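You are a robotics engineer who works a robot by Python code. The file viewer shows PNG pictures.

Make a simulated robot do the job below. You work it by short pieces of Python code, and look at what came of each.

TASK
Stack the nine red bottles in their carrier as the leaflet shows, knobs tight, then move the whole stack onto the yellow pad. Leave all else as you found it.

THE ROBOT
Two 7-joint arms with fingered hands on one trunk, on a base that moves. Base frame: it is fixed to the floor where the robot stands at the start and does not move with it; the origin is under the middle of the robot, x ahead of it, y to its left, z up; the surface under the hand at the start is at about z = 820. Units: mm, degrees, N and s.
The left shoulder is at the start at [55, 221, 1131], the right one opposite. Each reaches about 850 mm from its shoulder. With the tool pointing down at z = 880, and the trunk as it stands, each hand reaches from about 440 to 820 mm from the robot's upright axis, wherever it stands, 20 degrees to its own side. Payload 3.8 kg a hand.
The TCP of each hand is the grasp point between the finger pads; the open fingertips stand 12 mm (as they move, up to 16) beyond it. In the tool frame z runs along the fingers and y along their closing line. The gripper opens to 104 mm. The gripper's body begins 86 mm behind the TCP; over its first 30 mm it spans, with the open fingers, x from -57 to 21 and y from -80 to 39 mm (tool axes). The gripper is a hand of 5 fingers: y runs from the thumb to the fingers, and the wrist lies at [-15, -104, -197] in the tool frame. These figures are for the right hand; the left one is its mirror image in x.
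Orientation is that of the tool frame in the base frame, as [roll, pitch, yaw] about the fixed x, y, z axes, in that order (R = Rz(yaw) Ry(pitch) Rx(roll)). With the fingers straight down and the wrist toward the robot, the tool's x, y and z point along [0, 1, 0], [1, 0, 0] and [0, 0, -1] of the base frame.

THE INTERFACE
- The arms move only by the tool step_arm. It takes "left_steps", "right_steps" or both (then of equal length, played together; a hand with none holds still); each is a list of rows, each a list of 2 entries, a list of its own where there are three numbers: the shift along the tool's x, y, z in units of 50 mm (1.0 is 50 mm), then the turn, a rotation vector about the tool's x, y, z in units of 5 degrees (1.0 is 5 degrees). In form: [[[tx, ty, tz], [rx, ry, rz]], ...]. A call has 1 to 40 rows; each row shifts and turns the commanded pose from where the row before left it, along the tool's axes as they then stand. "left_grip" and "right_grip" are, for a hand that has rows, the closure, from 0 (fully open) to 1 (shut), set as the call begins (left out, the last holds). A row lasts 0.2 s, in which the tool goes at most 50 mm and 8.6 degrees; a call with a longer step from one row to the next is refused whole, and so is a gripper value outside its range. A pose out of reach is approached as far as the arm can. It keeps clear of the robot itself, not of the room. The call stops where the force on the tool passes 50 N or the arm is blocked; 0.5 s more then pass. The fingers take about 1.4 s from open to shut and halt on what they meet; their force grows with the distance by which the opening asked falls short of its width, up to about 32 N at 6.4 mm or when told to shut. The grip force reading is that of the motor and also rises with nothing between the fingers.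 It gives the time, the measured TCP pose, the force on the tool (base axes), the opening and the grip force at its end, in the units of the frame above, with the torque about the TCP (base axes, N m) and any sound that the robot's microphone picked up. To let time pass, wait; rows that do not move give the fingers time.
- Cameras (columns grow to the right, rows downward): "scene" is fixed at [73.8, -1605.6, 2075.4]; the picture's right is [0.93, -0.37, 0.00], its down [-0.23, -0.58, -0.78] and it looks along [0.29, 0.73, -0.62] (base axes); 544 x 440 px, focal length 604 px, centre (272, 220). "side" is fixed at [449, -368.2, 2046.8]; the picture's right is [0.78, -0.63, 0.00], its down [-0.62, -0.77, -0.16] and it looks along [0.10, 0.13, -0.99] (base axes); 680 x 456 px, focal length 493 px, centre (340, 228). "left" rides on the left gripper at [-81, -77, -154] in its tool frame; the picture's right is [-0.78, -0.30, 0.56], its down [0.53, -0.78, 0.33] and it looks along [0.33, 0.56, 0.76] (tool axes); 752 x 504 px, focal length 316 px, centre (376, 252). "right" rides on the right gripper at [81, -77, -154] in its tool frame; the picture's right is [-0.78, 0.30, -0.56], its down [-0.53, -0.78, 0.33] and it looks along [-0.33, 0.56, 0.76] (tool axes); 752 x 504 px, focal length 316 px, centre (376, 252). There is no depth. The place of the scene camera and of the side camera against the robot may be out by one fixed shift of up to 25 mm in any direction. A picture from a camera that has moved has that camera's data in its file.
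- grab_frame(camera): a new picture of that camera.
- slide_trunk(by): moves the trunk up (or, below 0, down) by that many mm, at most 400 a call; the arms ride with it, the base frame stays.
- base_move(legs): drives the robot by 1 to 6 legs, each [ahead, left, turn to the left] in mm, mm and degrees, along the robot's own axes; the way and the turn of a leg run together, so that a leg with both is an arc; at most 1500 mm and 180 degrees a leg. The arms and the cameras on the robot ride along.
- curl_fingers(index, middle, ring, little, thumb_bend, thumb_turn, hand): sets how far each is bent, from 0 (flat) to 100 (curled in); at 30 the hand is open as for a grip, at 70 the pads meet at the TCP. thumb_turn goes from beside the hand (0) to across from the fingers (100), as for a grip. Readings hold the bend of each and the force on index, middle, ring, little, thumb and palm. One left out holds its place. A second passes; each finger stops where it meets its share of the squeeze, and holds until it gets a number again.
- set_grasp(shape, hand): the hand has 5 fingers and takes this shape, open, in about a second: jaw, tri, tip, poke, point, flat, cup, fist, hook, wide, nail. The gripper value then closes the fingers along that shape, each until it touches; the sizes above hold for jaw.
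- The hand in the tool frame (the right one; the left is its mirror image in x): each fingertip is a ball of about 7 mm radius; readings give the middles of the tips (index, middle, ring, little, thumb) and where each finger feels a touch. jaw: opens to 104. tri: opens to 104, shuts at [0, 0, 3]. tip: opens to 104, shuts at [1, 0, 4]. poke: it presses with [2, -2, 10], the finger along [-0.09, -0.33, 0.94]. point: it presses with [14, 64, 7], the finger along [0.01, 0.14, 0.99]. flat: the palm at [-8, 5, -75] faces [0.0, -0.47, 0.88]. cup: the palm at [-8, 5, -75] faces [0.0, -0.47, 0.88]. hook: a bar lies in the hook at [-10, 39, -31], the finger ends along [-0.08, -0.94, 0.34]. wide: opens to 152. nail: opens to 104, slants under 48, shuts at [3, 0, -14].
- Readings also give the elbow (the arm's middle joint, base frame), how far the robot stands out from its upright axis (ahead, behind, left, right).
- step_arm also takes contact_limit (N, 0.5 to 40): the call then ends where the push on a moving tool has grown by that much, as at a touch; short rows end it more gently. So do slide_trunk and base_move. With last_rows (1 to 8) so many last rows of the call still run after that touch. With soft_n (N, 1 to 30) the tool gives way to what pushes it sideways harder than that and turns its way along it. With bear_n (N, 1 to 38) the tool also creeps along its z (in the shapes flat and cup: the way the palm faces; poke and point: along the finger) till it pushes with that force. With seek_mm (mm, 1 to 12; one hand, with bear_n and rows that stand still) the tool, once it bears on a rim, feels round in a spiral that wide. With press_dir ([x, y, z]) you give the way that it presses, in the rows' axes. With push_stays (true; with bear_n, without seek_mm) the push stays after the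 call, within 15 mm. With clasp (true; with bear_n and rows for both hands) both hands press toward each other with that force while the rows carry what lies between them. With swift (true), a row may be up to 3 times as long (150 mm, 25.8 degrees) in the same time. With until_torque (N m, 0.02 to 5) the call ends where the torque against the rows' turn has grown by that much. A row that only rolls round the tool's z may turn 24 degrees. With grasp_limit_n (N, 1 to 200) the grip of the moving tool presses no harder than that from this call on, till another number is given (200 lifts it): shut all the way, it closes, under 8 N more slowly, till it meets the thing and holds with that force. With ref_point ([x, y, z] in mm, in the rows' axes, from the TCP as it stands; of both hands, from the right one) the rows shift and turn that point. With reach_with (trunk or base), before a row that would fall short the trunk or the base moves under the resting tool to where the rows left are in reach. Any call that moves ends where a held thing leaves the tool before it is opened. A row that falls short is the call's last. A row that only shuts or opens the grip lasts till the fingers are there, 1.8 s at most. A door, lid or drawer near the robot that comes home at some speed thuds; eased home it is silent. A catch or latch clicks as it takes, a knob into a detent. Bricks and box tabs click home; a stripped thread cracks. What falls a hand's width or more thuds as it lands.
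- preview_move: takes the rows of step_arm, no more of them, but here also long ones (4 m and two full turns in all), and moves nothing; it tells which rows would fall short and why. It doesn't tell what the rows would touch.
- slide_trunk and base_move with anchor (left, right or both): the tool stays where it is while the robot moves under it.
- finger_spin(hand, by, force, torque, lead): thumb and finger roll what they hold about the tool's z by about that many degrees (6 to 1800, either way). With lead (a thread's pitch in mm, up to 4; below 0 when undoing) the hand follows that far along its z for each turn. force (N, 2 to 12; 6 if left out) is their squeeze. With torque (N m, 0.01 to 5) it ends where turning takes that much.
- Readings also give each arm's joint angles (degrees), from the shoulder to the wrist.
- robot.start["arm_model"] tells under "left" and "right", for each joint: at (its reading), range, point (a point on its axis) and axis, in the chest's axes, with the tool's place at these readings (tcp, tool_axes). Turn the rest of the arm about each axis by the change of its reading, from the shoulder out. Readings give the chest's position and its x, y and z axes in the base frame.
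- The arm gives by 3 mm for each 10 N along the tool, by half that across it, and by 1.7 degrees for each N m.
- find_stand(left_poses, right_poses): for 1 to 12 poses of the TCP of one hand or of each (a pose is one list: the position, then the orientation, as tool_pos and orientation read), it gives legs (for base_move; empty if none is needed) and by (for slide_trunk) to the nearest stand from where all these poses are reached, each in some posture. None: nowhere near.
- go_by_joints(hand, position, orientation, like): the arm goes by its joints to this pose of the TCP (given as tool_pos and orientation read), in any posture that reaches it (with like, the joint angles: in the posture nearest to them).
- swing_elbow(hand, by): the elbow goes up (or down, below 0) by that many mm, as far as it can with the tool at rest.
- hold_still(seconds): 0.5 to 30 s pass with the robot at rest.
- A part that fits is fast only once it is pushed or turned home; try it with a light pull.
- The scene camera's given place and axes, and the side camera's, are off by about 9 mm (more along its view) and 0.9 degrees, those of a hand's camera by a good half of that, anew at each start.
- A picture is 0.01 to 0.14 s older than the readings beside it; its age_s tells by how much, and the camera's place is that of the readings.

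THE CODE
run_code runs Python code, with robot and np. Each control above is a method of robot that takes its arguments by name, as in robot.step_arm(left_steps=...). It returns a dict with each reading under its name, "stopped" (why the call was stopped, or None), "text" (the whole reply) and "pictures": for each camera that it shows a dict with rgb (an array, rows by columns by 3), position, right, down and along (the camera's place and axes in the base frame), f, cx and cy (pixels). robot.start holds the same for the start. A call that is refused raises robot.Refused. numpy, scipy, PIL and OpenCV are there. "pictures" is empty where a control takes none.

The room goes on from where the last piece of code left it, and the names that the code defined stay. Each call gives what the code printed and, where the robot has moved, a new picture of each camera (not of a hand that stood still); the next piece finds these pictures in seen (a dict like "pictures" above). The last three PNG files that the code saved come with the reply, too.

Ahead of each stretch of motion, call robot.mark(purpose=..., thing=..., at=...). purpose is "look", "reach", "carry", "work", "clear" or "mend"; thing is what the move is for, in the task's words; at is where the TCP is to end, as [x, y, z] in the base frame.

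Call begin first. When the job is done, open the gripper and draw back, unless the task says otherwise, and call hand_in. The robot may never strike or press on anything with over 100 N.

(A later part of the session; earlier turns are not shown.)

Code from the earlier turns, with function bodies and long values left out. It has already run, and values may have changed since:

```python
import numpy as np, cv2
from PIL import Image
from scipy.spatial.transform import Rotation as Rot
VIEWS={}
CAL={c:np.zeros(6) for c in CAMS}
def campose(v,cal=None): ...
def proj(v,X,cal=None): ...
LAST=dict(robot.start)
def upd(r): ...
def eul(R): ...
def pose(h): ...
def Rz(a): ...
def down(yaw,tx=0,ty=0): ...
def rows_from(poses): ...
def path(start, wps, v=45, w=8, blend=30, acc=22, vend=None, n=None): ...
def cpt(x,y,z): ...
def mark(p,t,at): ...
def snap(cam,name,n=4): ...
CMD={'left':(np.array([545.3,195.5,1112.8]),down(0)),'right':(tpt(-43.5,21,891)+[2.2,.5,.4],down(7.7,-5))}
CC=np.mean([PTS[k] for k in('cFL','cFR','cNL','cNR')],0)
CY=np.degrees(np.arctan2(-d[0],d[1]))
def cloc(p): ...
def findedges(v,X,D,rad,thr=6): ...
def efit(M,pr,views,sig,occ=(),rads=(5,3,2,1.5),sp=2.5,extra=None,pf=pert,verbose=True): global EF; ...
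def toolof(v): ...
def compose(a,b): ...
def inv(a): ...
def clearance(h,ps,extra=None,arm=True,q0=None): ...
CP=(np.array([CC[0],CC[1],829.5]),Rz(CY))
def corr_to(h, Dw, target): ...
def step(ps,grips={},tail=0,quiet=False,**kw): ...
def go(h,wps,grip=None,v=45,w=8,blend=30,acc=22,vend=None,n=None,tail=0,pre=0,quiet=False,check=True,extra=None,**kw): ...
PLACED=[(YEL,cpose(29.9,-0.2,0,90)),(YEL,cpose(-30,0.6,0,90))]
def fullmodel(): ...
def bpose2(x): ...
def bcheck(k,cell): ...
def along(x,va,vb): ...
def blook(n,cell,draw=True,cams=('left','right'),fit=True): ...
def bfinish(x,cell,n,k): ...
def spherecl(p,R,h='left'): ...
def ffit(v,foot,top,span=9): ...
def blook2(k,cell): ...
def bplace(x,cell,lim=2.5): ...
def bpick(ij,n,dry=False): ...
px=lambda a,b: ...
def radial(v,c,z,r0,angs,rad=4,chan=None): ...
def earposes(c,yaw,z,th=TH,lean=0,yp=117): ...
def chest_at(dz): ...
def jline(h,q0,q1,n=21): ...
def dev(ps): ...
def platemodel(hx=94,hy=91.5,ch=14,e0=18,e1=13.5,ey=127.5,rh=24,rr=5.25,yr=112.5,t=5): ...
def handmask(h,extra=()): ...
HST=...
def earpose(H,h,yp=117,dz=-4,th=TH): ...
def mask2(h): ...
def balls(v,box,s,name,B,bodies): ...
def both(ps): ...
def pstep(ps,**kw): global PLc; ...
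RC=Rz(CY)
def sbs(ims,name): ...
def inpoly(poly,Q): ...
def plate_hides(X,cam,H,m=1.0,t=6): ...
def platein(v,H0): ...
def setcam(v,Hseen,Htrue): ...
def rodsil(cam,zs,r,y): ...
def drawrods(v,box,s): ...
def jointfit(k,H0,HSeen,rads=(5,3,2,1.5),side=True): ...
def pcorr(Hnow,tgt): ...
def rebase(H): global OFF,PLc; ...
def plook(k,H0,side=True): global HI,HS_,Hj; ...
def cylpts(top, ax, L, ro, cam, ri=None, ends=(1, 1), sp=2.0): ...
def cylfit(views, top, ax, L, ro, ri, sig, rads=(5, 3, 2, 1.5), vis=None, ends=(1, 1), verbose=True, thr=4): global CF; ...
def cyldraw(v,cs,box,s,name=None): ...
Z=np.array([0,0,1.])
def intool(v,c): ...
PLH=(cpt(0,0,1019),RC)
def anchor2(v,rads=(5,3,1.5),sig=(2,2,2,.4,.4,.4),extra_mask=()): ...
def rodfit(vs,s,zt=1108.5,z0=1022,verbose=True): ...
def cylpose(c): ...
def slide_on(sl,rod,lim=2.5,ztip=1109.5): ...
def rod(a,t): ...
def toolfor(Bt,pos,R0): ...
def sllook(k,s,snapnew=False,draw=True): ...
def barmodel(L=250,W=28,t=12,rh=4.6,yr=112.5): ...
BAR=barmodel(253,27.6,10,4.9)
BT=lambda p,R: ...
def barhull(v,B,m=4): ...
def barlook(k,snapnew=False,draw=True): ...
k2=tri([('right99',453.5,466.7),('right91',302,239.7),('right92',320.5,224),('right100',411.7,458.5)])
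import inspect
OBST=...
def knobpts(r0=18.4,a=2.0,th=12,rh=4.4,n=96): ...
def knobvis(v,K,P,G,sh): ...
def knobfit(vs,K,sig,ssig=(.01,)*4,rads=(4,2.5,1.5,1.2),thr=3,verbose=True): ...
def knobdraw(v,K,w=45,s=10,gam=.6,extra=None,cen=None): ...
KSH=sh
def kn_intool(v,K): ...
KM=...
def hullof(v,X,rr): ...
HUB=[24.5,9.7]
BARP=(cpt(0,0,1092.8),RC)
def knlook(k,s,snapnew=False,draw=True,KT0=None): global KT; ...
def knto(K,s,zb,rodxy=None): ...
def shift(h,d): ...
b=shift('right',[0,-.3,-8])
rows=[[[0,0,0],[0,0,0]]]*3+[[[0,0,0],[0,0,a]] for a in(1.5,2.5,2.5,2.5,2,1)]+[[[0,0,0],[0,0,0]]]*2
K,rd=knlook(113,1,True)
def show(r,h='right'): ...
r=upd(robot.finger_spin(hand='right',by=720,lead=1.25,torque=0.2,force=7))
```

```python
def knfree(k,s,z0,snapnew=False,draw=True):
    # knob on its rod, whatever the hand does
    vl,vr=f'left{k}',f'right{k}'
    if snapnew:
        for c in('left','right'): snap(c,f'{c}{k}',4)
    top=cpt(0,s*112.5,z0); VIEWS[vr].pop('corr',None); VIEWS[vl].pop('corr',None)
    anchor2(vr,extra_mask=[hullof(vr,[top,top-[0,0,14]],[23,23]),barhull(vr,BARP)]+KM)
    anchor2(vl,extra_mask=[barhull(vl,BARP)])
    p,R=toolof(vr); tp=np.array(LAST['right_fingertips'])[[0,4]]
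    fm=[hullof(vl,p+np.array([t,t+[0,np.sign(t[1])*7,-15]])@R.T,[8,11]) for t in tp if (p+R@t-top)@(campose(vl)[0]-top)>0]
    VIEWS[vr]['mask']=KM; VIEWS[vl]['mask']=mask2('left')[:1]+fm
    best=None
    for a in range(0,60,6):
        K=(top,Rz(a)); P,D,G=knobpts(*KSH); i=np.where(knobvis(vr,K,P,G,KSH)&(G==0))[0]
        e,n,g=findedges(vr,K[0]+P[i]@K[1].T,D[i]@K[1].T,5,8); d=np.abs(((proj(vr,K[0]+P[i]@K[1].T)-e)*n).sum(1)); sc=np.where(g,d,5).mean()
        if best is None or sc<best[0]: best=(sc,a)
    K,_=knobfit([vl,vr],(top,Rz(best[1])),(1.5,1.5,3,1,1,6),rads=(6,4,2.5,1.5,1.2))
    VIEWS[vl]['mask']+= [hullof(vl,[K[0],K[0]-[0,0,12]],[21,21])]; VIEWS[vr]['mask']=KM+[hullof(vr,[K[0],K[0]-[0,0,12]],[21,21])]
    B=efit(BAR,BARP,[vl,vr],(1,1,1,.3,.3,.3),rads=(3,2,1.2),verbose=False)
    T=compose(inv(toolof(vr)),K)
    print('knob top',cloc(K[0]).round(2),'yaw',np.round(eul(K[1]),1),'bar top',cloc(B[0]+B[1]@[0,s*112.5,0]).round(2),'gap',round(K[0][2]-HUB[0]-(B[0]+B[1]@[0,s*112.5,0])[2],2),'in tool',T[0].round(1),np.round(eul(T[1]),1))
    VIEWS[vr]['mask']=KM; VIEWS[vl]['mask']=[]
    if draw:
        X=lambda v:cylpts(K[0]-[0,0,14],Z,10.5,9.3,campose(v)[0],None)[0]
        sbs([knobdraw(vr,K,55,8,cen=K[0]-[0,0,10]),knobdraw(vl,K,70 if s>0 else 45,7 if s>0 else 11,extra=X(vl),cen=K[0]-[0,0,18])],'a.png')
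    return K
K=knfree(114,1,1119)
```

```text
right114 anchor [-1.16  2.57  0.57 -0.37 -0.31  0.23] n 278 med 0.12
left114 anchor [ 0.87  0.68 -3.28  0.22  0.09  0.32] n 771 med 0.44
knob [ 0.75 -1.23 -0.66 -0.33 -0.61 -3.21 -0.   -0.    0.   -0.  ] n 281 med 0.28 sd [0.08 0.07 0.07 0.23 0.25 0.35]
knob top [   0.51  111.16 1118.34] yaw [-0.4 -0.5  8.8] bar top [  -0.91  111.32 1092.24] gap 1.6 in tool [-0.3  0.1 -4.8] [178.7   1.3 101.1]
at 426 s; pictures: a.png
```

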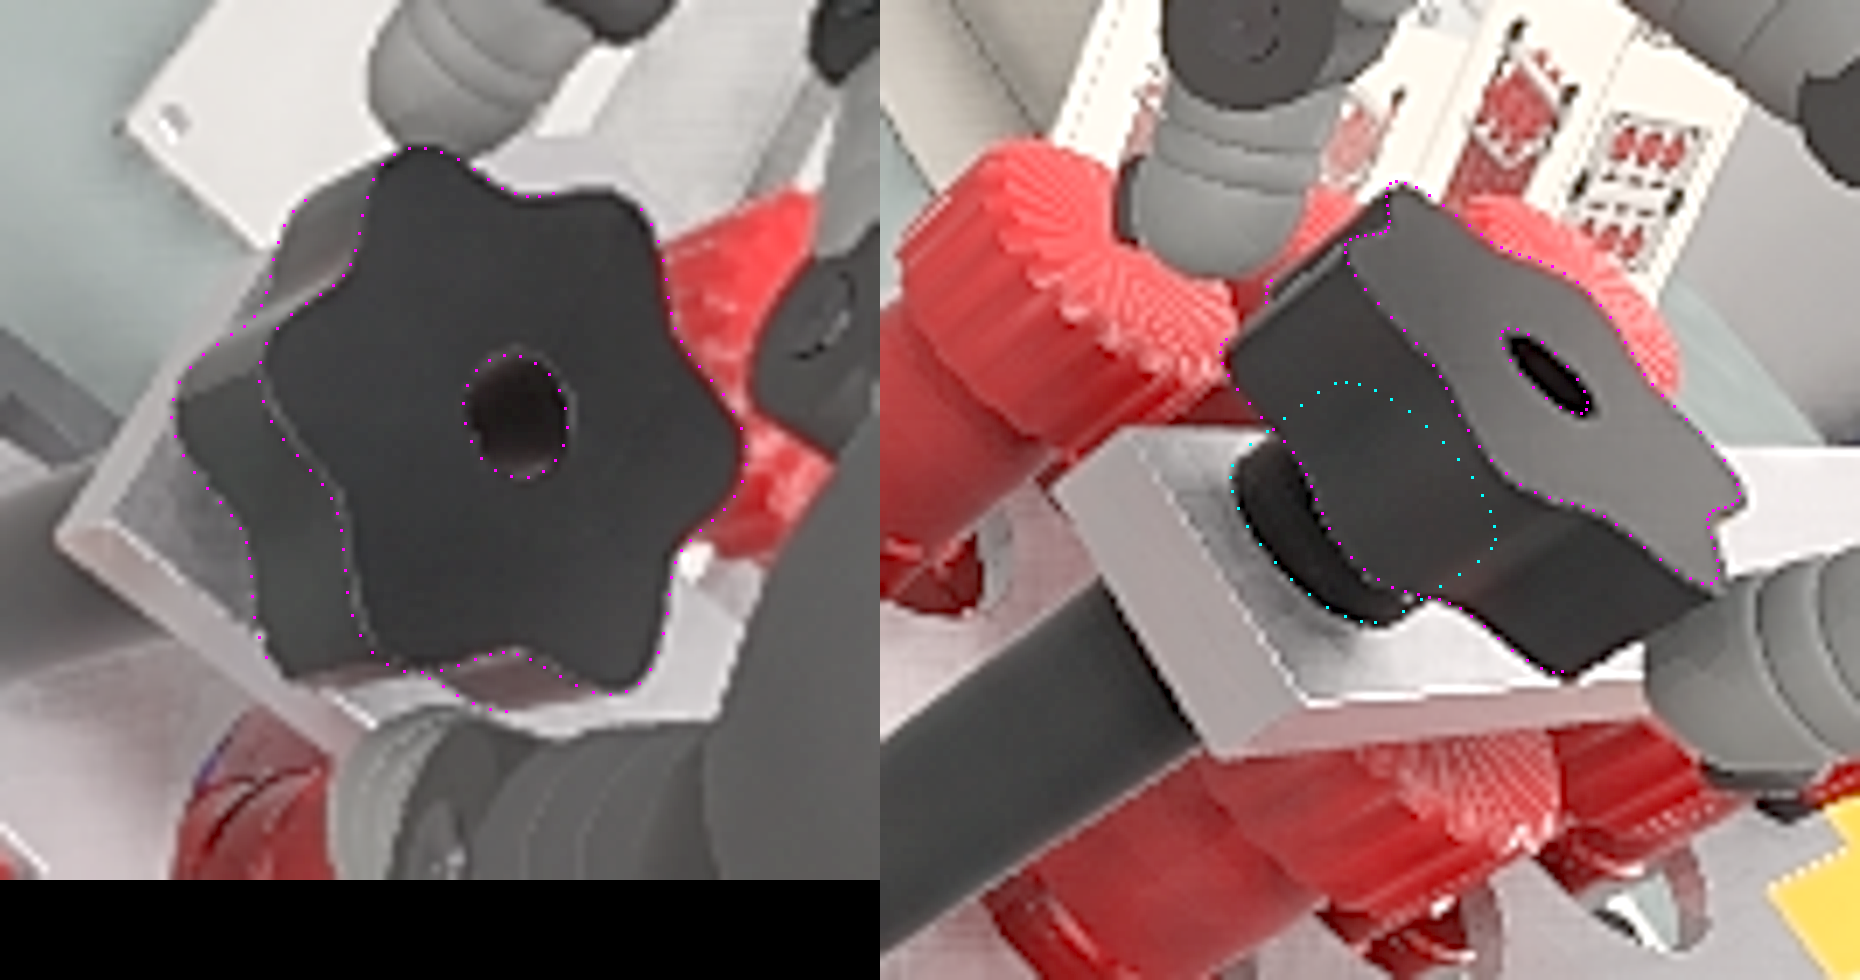

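```python
r=upd(robot.finger_spin(hand='right',by=540,lead=1.6,torque=0.15,force=8)); show(r)
CMD['right']=pose('right')
K=knfree(115,1,1117.3,True)
```

```text
clock: 450.2
right_tool_pos: [442.9, 91.0, 1110.7]
right_orientation: [-179.6, -0.7, 110.2]
right_ft_force: [-0.1, -0.3, -0.5]
right_mean force: [-1.16, -0.06, 0.07]
right_torque: [0.01, 0.0, -0.02]
right_finger_gap: 44.0
right_finger_force: 0.0
right_shape: tip
right_bend: [51.0, 93.0, 95.0, 96.0, 53.0, 100.0]
right_finger forces: [0.1, 0.0, 0.0, 0.1, 0.1, 0.0]
right_fingertips: [[-0.1, 31.3, 3.6], [-8.8, -3.8, -47.3], [-24.3, -6.9, -54.3], [-35.7, -7.8, -60.7], [1.4, -29.5, 3.1]]
right_joint angles: [71.7, 11.1, -61.2, 105.8, 41.8, -98.7, 54.9]
right_elbow: [303.2, -253.8, 1162.2]
fingers rolled: 429.0
strokes: 11
stopped: the twist at the wrist rose to the torque asked for
right115 anchor [-1.37  0.09  5.81 -0.8   1.31 -1.45] n 225 med 0.15
left115 anchor [ 2.73 -1.36 -2.62  0.16 -0.03 -1.03] n 765 med 0.41
knob [-0.71 -1.34 -0.51  0.64 -1.11 -5.9   0.    0.    0.    0.  ] n 181 med 0.35 sd [0.13 0.11 0.08 0.24 0.3  0.48]
knob top [  -0.94  111.31 1116.79] yaw [ 0.3 -1.2 12.1] bar top [  -0.44  111.03 1091.74] gap 0.56 in tool [-2.2  4.  -9.5] [179.3   0.2  99.6]
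at 451 s; pictures: scene, right, side, a.png
```

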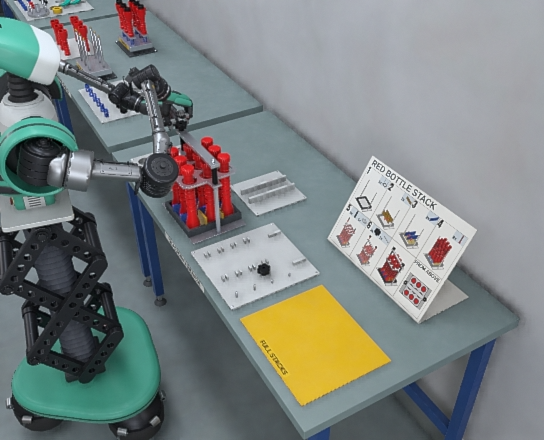

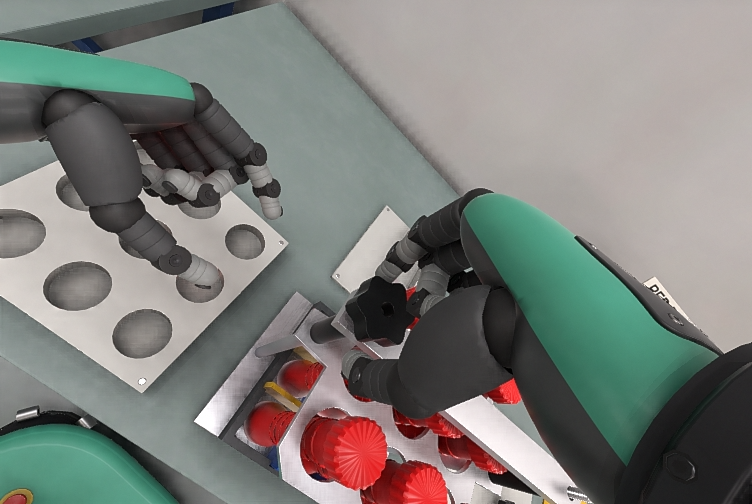

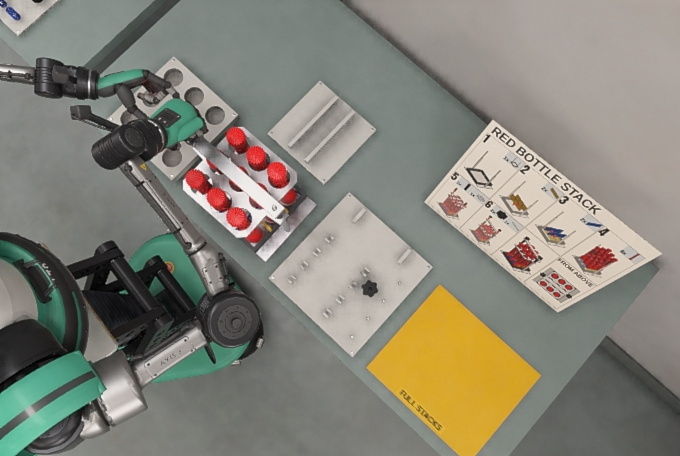

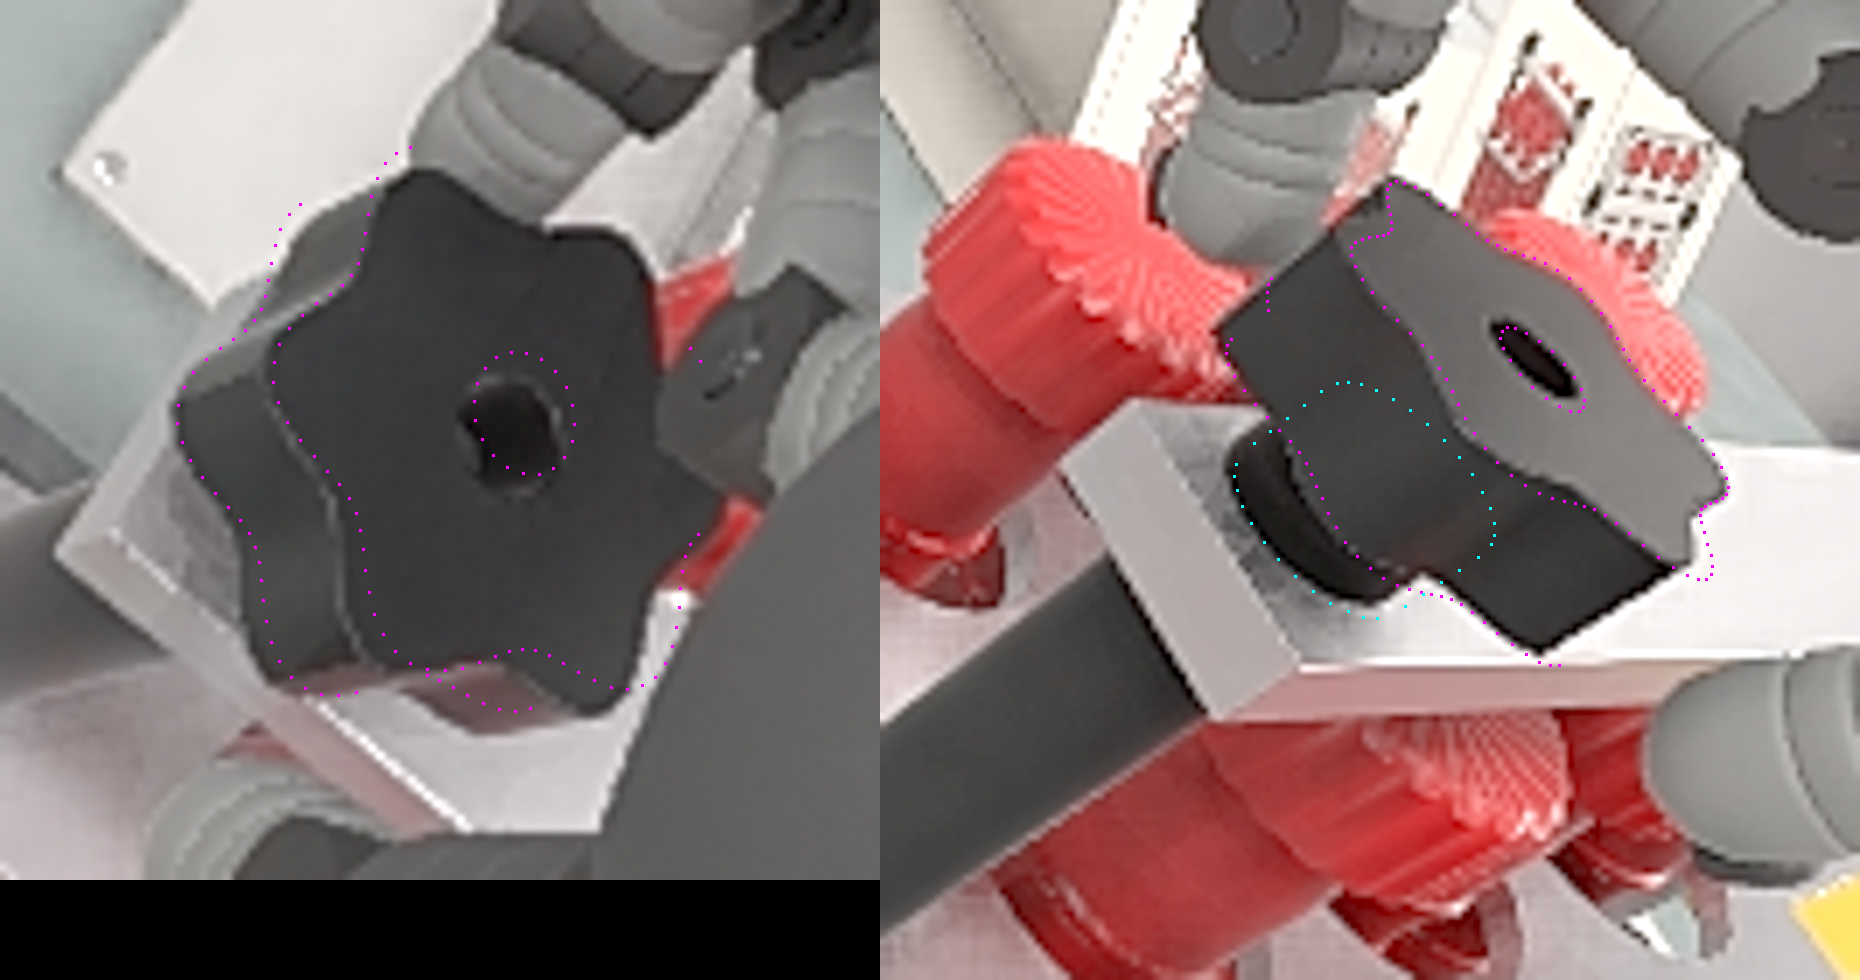

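```python
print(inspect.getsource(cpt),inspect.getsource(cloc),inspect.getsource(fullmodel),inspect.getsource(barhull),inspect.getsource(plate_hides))
print(CP,PLH,CC,CY)
for k in('left113','left114','left115'): print(VIEWS[k]['pos'],VIEWS[k]['corr'])
snap('side','side115',6)
a=Image.fromarray(VIEWS['left114']['rgb']).crop((330,150,752,504)).resize((844,708),Image.BICUBIC); b=Image.fromarray(VIEWS['left115']['rgb']).crop((330,150,752,504)).resize((844,708),Image.BICUBIC)
sbs([a,b],'a.png')
a=Image.fromarray(VIEWS['side108']['rgb']).crop((150,90,350,290)).resize((900,900),Image.BICUBIC); b=Image.fromarray(VIEWS['side115']['rgb']).crop((150,90,350,290)).resize((900,900),Image.BICUBIC)
sbs([a,b],'b.png')
```

```text
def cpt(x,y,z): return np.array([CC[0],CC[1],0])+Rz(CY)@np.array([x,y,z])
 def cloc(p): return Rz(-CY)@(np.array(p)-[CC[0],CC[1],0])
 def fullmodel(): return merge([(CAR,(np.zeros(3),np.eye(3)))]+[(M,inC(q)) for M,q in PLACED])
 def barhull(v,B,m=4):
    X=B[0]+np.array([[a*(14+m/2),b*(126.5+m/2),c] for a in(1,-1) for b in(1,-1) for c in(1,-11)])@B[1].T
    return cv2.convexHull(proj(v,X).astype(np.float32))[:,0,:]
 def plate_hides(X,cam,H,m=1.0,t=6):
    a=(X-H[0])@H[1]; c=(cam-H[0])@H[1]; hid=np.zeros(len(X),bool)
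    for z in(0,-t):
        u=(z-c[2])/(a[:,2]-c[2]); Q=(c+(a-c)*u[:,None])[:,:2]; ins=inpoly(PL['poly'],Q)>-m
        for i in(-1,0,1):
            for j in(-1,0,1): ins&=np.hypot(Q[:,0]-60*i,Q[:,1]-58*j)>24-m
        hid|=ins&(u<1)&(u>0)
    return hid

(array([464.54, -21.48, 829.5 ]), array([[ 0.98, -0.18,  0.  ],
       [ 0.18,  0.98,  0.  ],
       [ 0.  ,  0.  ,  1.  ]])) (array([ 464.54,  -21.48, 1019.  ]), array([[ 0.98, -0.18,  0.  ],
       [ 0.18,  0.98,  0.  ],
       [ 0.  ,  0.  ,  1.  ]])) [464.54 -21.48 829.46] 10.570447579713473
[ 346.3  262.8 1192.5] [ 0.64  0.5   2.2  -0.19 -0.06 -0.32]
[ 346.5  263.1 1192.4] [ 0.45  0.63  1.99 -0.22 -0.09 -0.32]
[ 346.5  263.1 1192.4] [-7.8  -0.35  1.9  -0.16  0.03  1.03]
at 451 s; pictures: a.png, b.png
```

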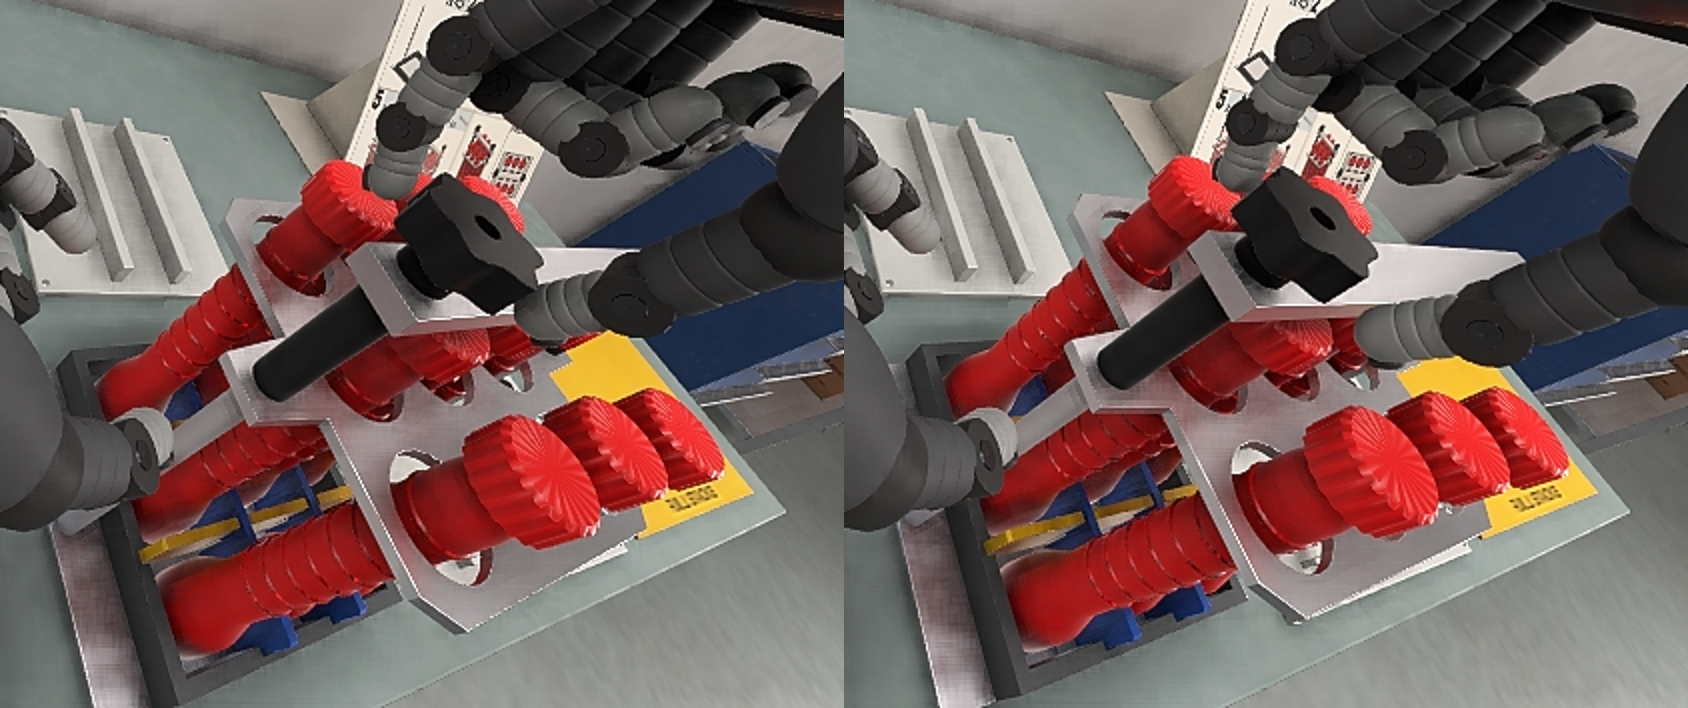

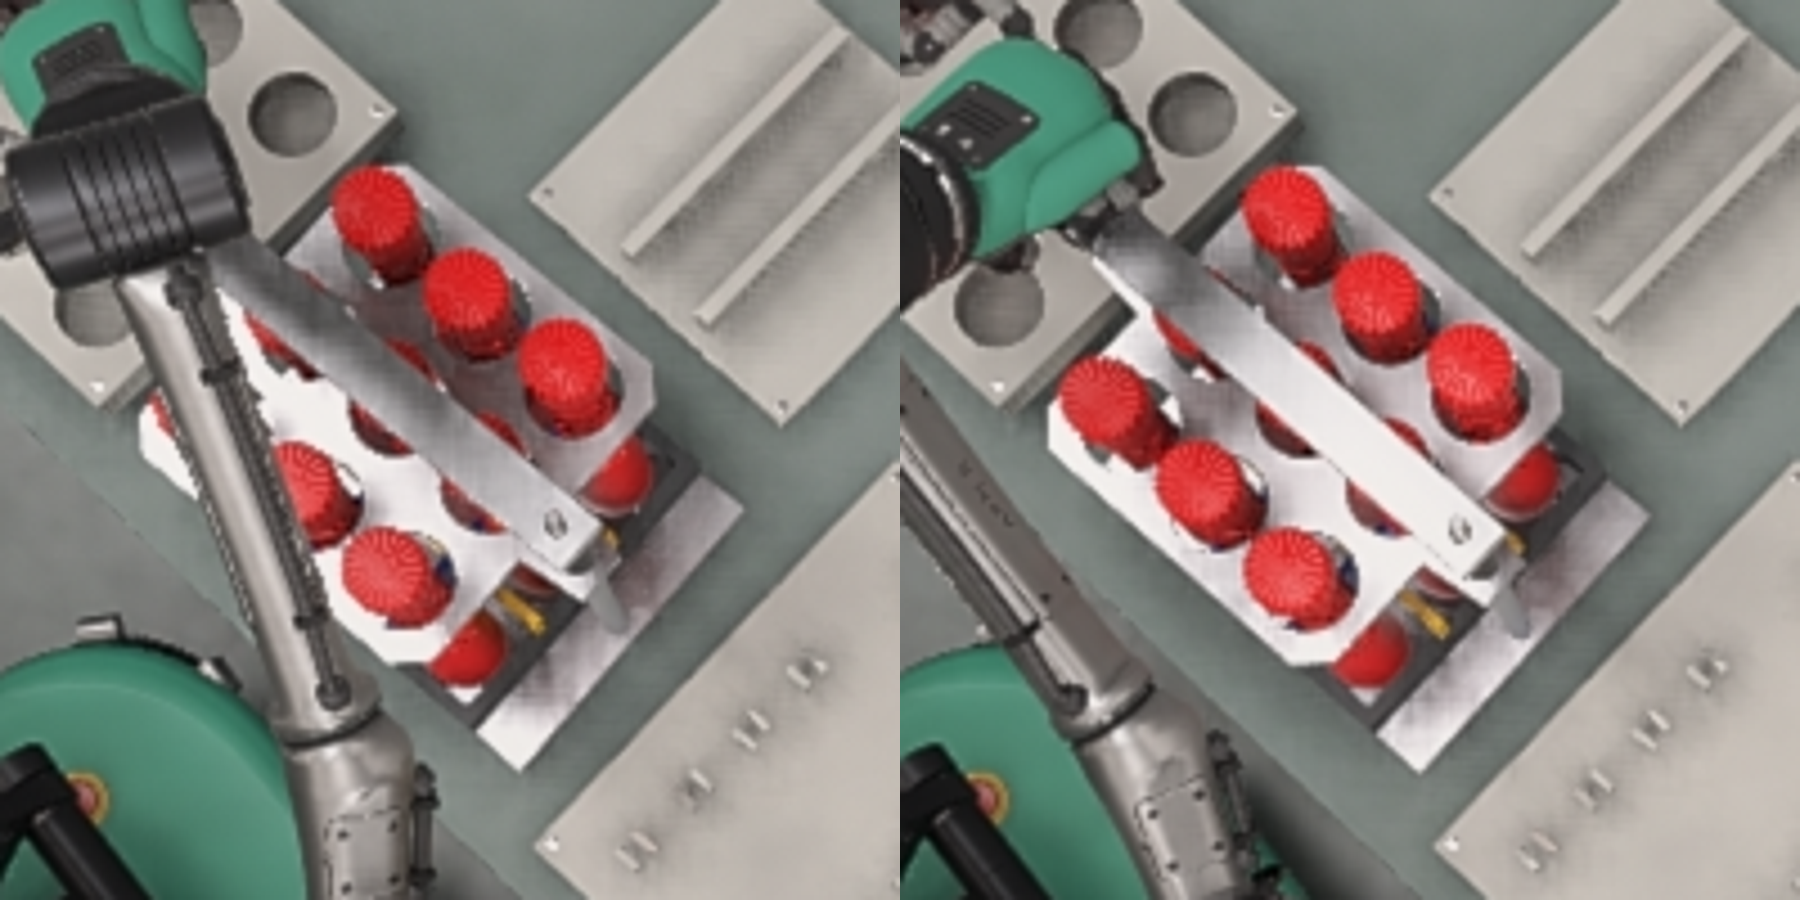

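```python
def corrT(v):
    V=VIEWS[v]; pos0=V['pos']+V['R']@CAL[V['cam']][:3]; Q=Rot.from_rotvec(np.radians(V['corr'][3:])).as_matrix()
    return (pos0+V['corr'][:3]-Q@pos0,Q)
def setcar(cc,cy):
    global CC,CY,RC,CP,PLH,BARP,OBST
    old=(np.array([CC[0],CC[1],0]),Rz(CY)); new=(np.array([cc[0],cc[1],0]),Rz(cy)); A=compose(new,inv(old))
    CC=np.array([cc[0],cc[1],CC[2]]); CY=float(cy); RC=Rz(CY); CP=compose(A,CP); PLH=compose(A,PLH); BARP=compose(A,BARP)
    OBST=[(n,A[0]+A[1]@a,A[0]+A[1]@b,r) for n,a,b,r in OBST]
def recar(vref,v,mask=()):
    for it in range(2):
        anchor2(v,sig=(6,6,2,.4,.4,2),extra_mask=[barhull(v,BARP)]+list(mask),rads=(7,5,3,1.5) if it==0 else (3,1.5))
        N=compose(compose(corrT(vref),inv(corrT(v))),(cpt(0,0,1000),RC)); print('carrier',N[0].round(2),np.round(eul(N[1]),2))
        setcar(N[0],eul(N[1])[2])
LREF='left114'
recar(LREF,'left115')
K=knfree(115,1,1116.8)
```

```text
left115 anchor [ 3.22 -1.9  -3.31  0.22  0.11 -1.06] n 772 med 0.42
carrier [466.87 -24.07 999.98] [0.01 0.02 9.2 ]
left115 anchor [-0.51  2.11 -1.33  0.02 -0.22  0.35] n 660 med 0.34
carrier [ 465.58  -22.71 1001.95] [-0.25 -0.27  9.23]
right115 anchor [-3.86  1.93  9.74 -0.63 -0.16 -0.01] n 238 med 0.24
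left115 anchor [ 2.06 -0.71 -3.4   0.25  0.13  0.35] n 680 med 0.33
knob [-0.11 -0.47  0.38 -0.17 -0.29  4.57  0.   -0.    0.   -0.  ] n 255 med 0.21 sd [0.07 0.09 0.06 0.2  0.2  0.36]
knob top [  -0.19  112.05 1117.18] yaw [-0.2 -0.3  4.6] bar top [  -0.63  111.18 1091.91] gap 0.78 in tool [  0.3   1.1 -13.8] [178.7   0.8 105.6]
at 451 s; pictures: a.png
```

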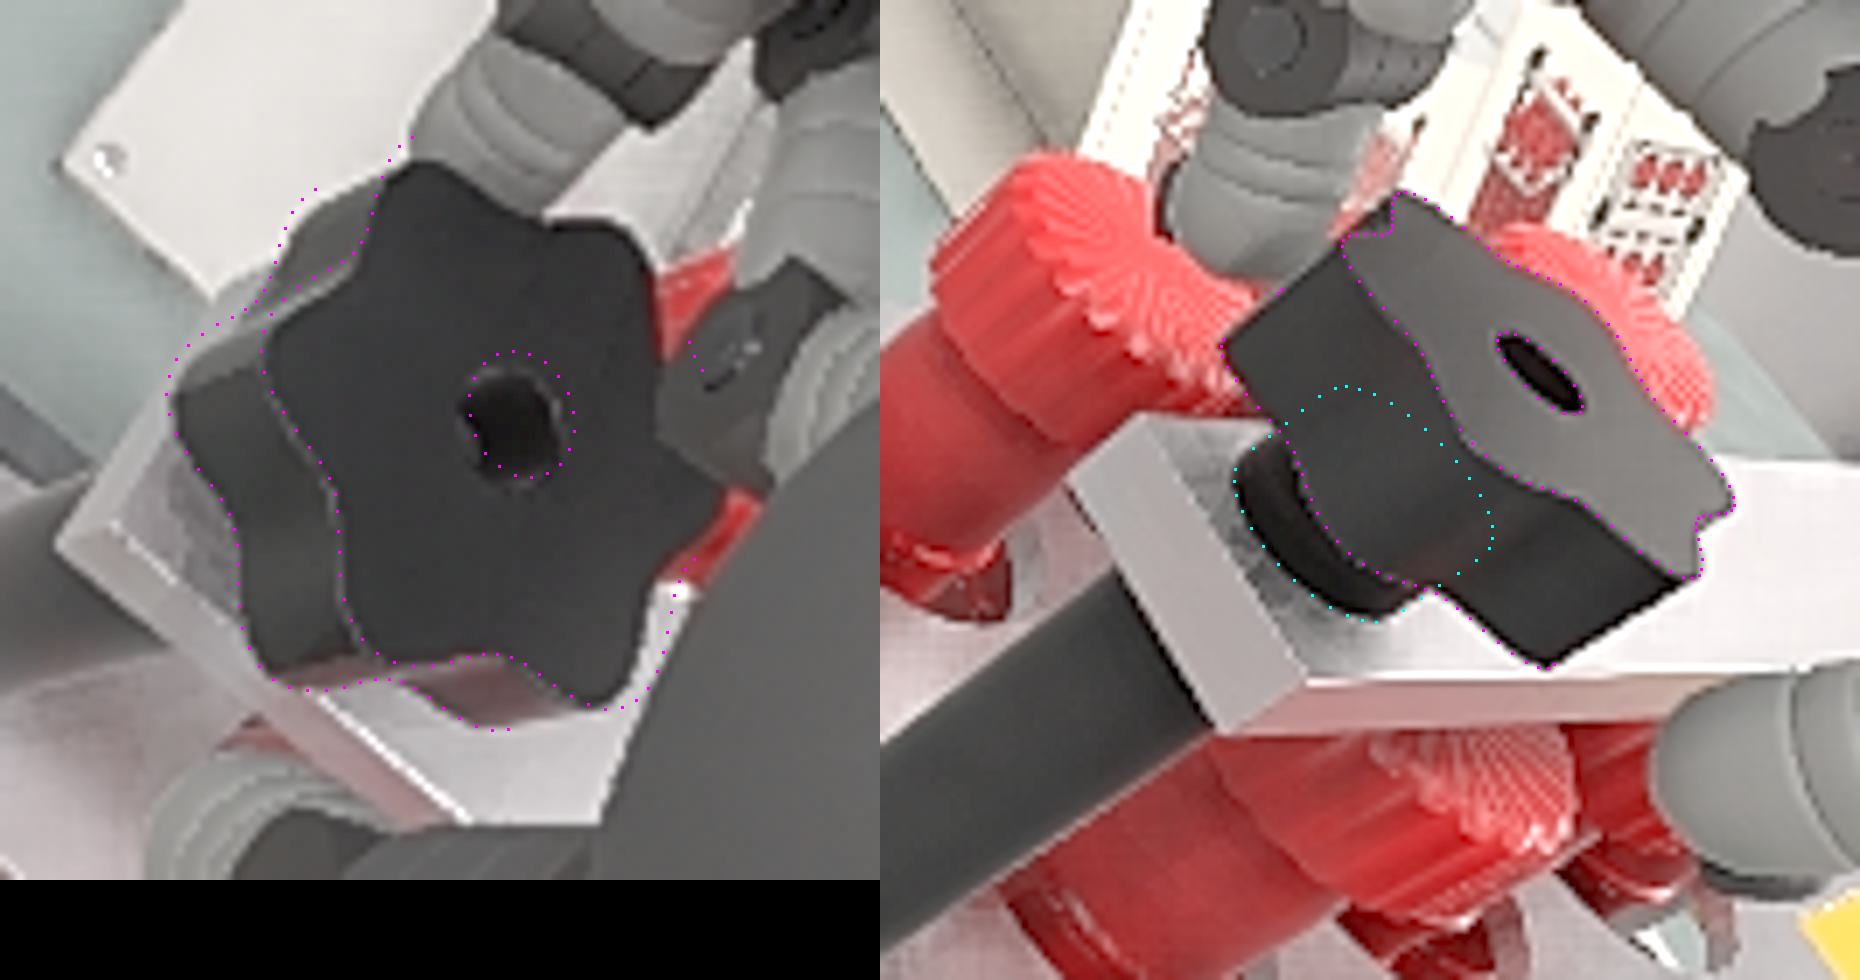

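```python
A=compose((np.array([CC[0],CC[1],0]),RC),inv((np.array([464.54,-21.48,0]),Rz(10.570447))))
PLACED=[(M,compose(A,q)) for M,q in PLACED]
_sc=setcar
def setcar(cc,cy):
    global PLACED
    A=compose((np.array([cc[0],cc[1],0]),Rz(cy)),inv((np.array([CC[0],CC[1],0]),RC)))
    PLACED=[(M,compose(A,q)) for M,q in PLACED]; _sc(cc,cy)
setcar([466.87,-24.07],9.2)
recar(LREF,'left115')
K=knfree(115,1,1116.8)
```

```text
left115 anchor [ 0.88  0.7  -3.3   0.22  0.11  0.31] n 772 med 0.42
carrier [466.86 -24.06 999.99] [0.01 0.02 9.2 ]
left115 anchor [-0.45  2.44 -0.91  0.   -0.24  0.26] n 742 med 0.3
carrier [ 465.65  -22.36 1002.37] [-0.27 -0.29  9.14]
right115 anchor [ 0.39  0.29  1.21 -0.37 -0.44  0.39] n 270 med 0.15
left115 anchor [ 2.   -0.85 -3.11  0.2   0.08  0.39] n 770 med 0.43
knob [ 0.62 -1.43 -0.14 -0.32 -0.4  -7.9  -0.    0.    0.   -0.  ] n 270 med 0.24 sd [0.08 0.07 0.07 0.23 0.23 0.38]
knob top [   0.39  110.99 1116.66] yaw [-0.4 -0.3  4.1] bar top [  -0.64  111.08 1091.83] gap 0.33 in tool [-3.8  3.9 -5.2] [178.7   1.2 105.7]
at 451 s; pictures: a.png
```

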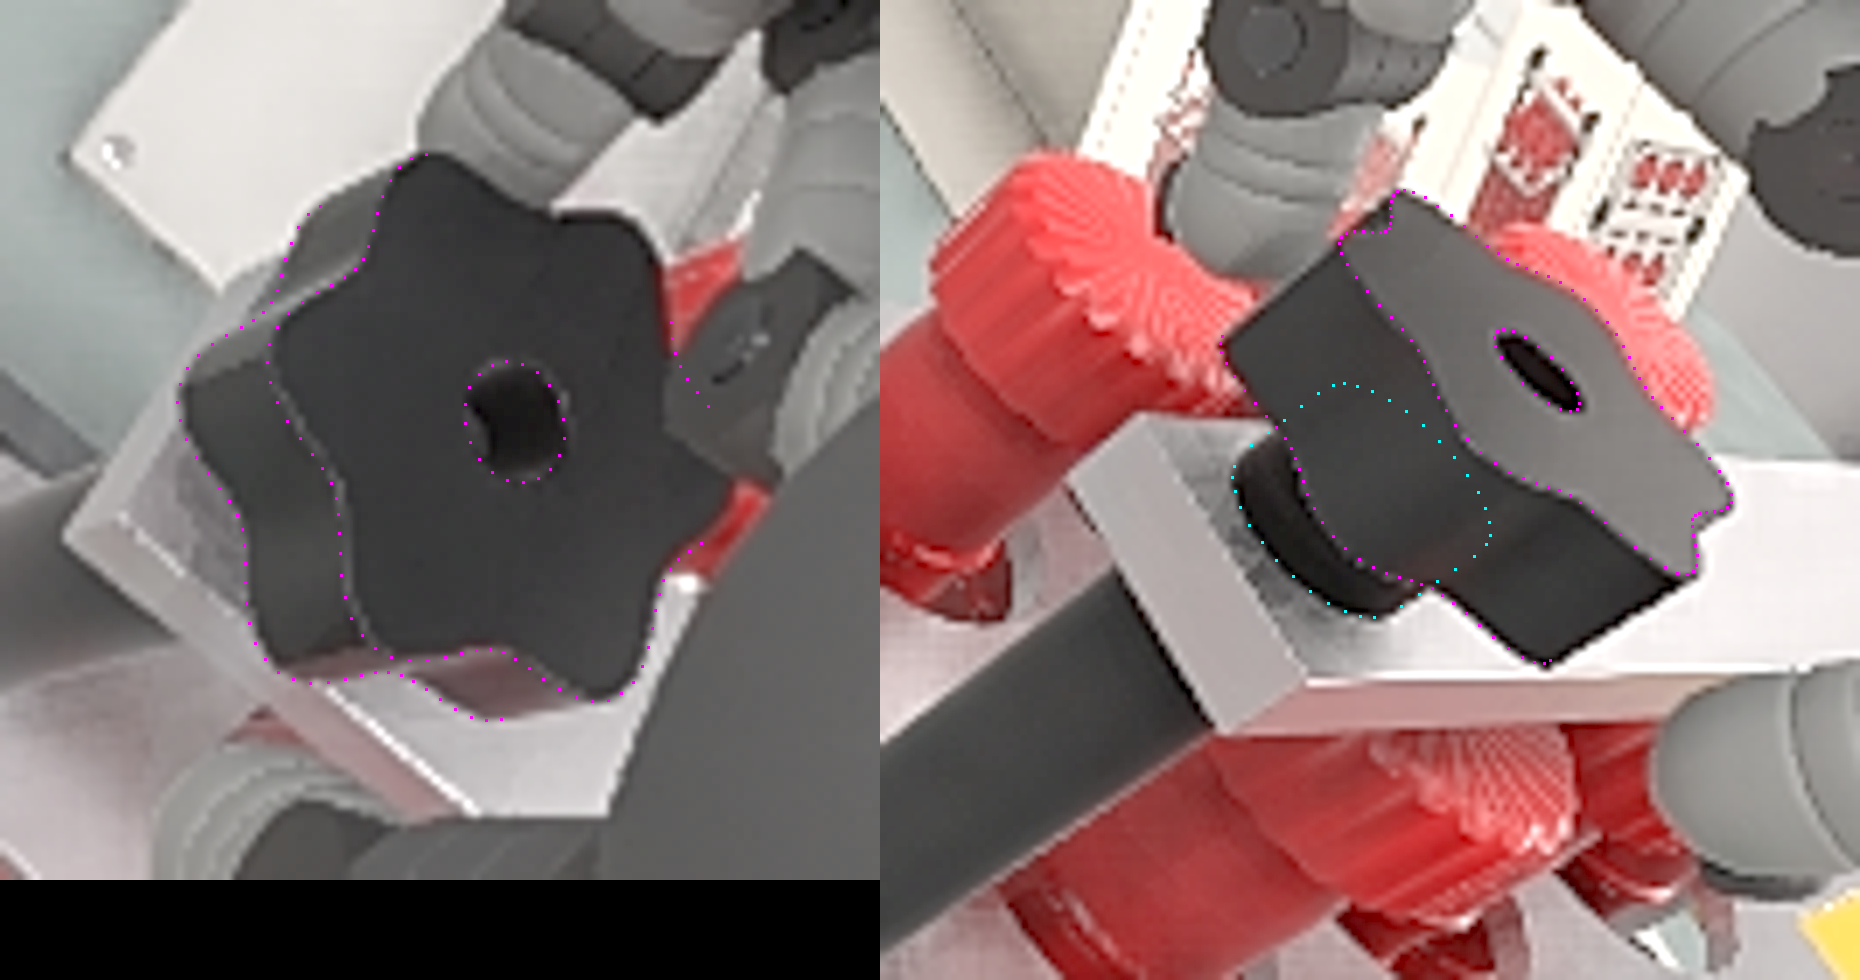

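```python
setcar([466.86,-24.06],9.2)
def recar(vref,v,mask=()):
    anchor2(v,sig=(6,6,2,.4,.4,2),extra_mask=[barhull(v,BARP)]+list(mask),rads=(7,5,3,1.5))
    N=compose(compose(corrT(vref),inv(corrT(v))),(cpt(0,0,1000),RC)); print('carrier',N[0].round(2),np.round(eul(N[1]),2)); return N
h='right'; HS=HST
OBST.append(('knL',cpt(0,112.5,1100),cpt(0,112.5,1110),15))
R2=down(30); hov2=np.array([k2[0]-.8,k2[1]-.5,900.])
p0=CMD[h][0]
mark('clear','star knob',p0+[0,0,50])
wps=[(p0+[1,0,62],CMD[h][1]),(np.array([520,-260,1165.]),down(28)),(np.array([hov2[0],hov2[1],1030.]),R2),(hov2,R2)]
ps=path(CMD[h],wps,48,8,55,18)
print(len(ps),clearance(h,ps[2:]))
print(robot.preview_move(right_steps=rows_from(ps))['text'])
mark('reach','star knob',hov2)
r=step({h:ps},{h:0.45})
snap('right','right116',4); VIEWS['right116']['mask']=KM
K2,_=knobfit(['right116'],(k2+[-.8,-.5,0],Rz(0)),(3,3,.01,.01,.01,5),rads=(6,4,2.5,1.5,1.2)); print(K2[0],eul(K2[1]))
knobdraw('right116',K2,70,7).save('a.png')
```

```text
19 {'rodL': (38, 0, 0), 'rodR': (45, 5, 3), 'bar': (49, 0, 0), 'knL': (28, 0, 0)}
every row is in reach
right fingertips at the last pose, as now bent (base frame): [[571.0, -363.0, 898.0], [546.0, -387.0, 949.0], [551.0, -403.0, 957.0], [556.0, -413.0, 964.0], [519.0, -392.0, 899.0]]
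t 454.7 stopped: None
right [543.4, -376.6, 897.8] [-180.0, -0.1, 119.9] F [-0.2, 0.1, -1.1] T [0.0, 0.02, -0.03] gap 56.7 ff [0.0, 0.0, 0.0, 0.0, 0.0, 0.0] err [-2.8 -1.  -2.2] rows 18 q [ 37  60 -38  80  82 -52 -27]
knob [ 0.83 -0.82 -0.    0.    0.    0.34 -0.   -0.   -0.   -0.  ] n 146 med 0.14 sd [0.06 0.06 0.01 0.01 0.01 0.37]
[ 546.99 -376.39  856.27] [0.   0.   0.34]
at 455 s; pictures: scene, right, side, a.png
```

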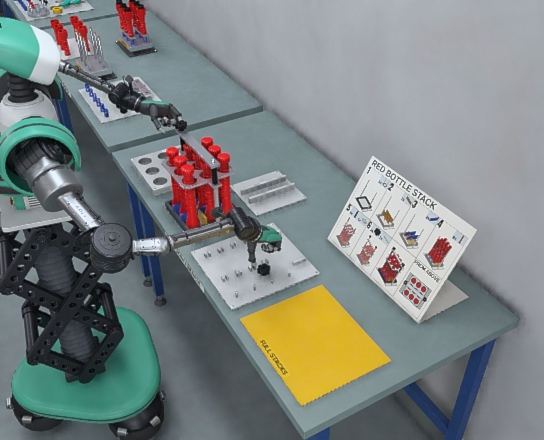

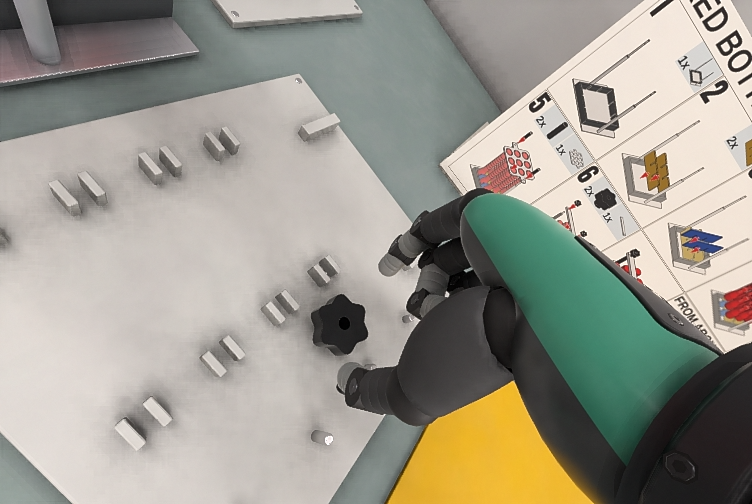

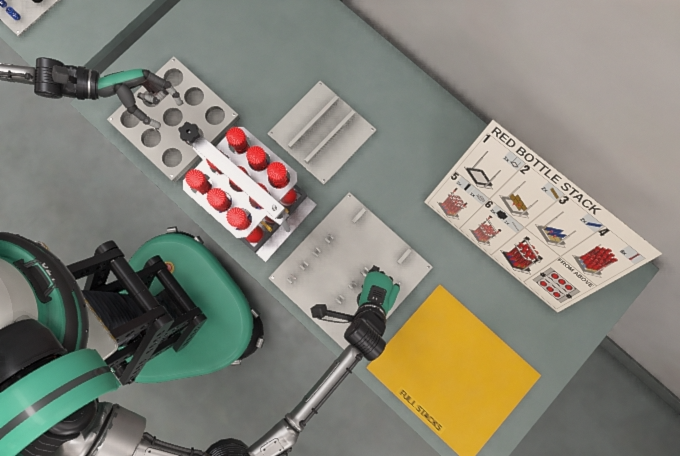

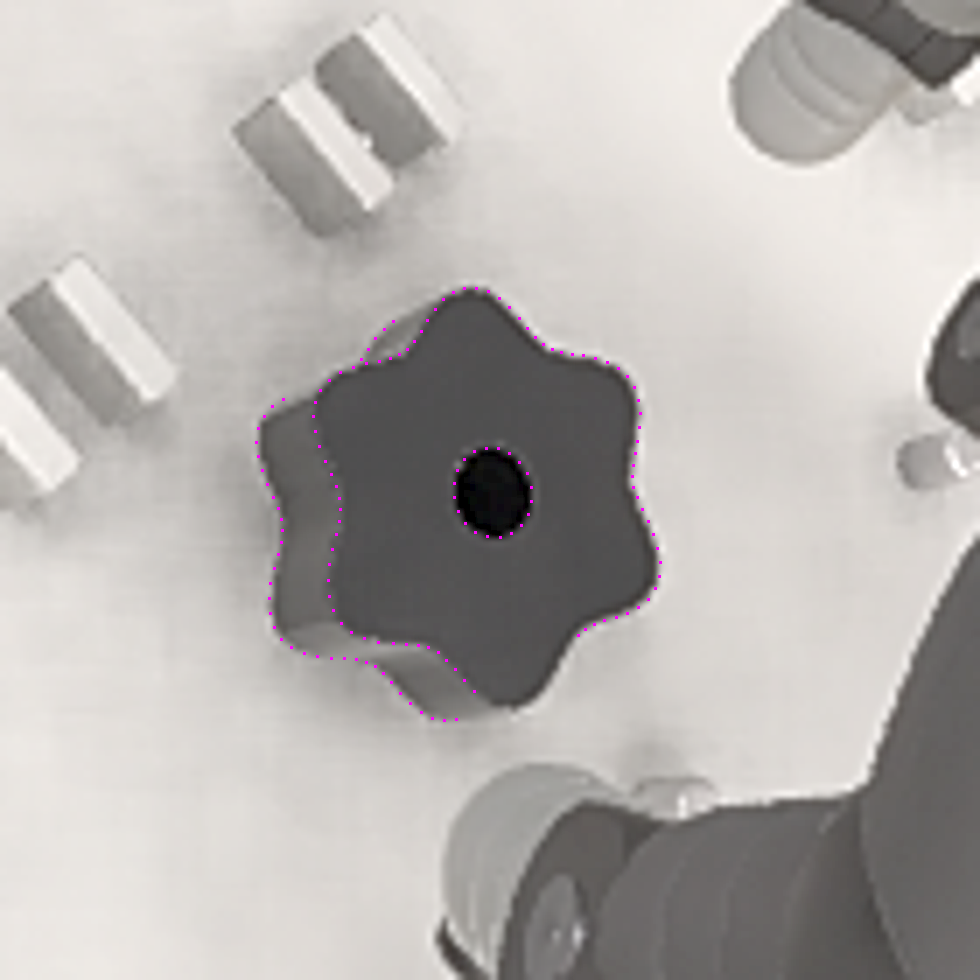

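```python
Rk=down(30.3); tgt=(K2[0]+[0,0,-7.3]-Rk@[0.0,0,3.5],Rk)
mark('reach','star knob',tgt[0])
c=corr_to(h,toolof('right116'),tgt); print(tgt[0],c[0])
r=go(h,[c],grip=0.55,v=12,acc=6,check=False,contact_limit=5)
snap('right','right117',4); VIEWS['right117']['mask']=KM
Ka,_=knobfit(['right117'],K2,(2,2,1,.01,.01,2)); T=kn_intool('right117',Ka); print(T[0].round(2),np.round(eul(T[1]),1),r['right_fingertips'])
```

```text
[ 546.99 -376.39  852.47] [ 549.31 -375.83  853.75]
t 457.0 stopped: None
right [548.1, -377.4, 855.5] [-180.0, -0.1, 119.9] F [0.0, -0.6, -0.4] T [0.01, 0.0, -0.04] gap 46.5 ff [0.1, 0.1, 0.0, 0.0, 0.0, 0.0] err [-1.2 -1.6  1.7] rows 6 q [ 37  56 -41  74  83 -48 -32]
knob [-0.71 -0.23 -0.88  0.    0.   -0.1  -0.    0.   -0.    0.  ] n 150 med 0.13 sd [0.22 0.09 0.33 0.01 0.01 0.31]
[ 0.63 -0.15 -0.09] [-180.    -0.1  119.7] [[-0.1, 31.1, 3.1], [-8.7, -3.9, -47.2], [-24.9, -7.2, -55.0], [-37.2, -7.9, -62.0], [0.4, -30.2, 2.5]]
at 457 s; pictures: scene, right, side
```

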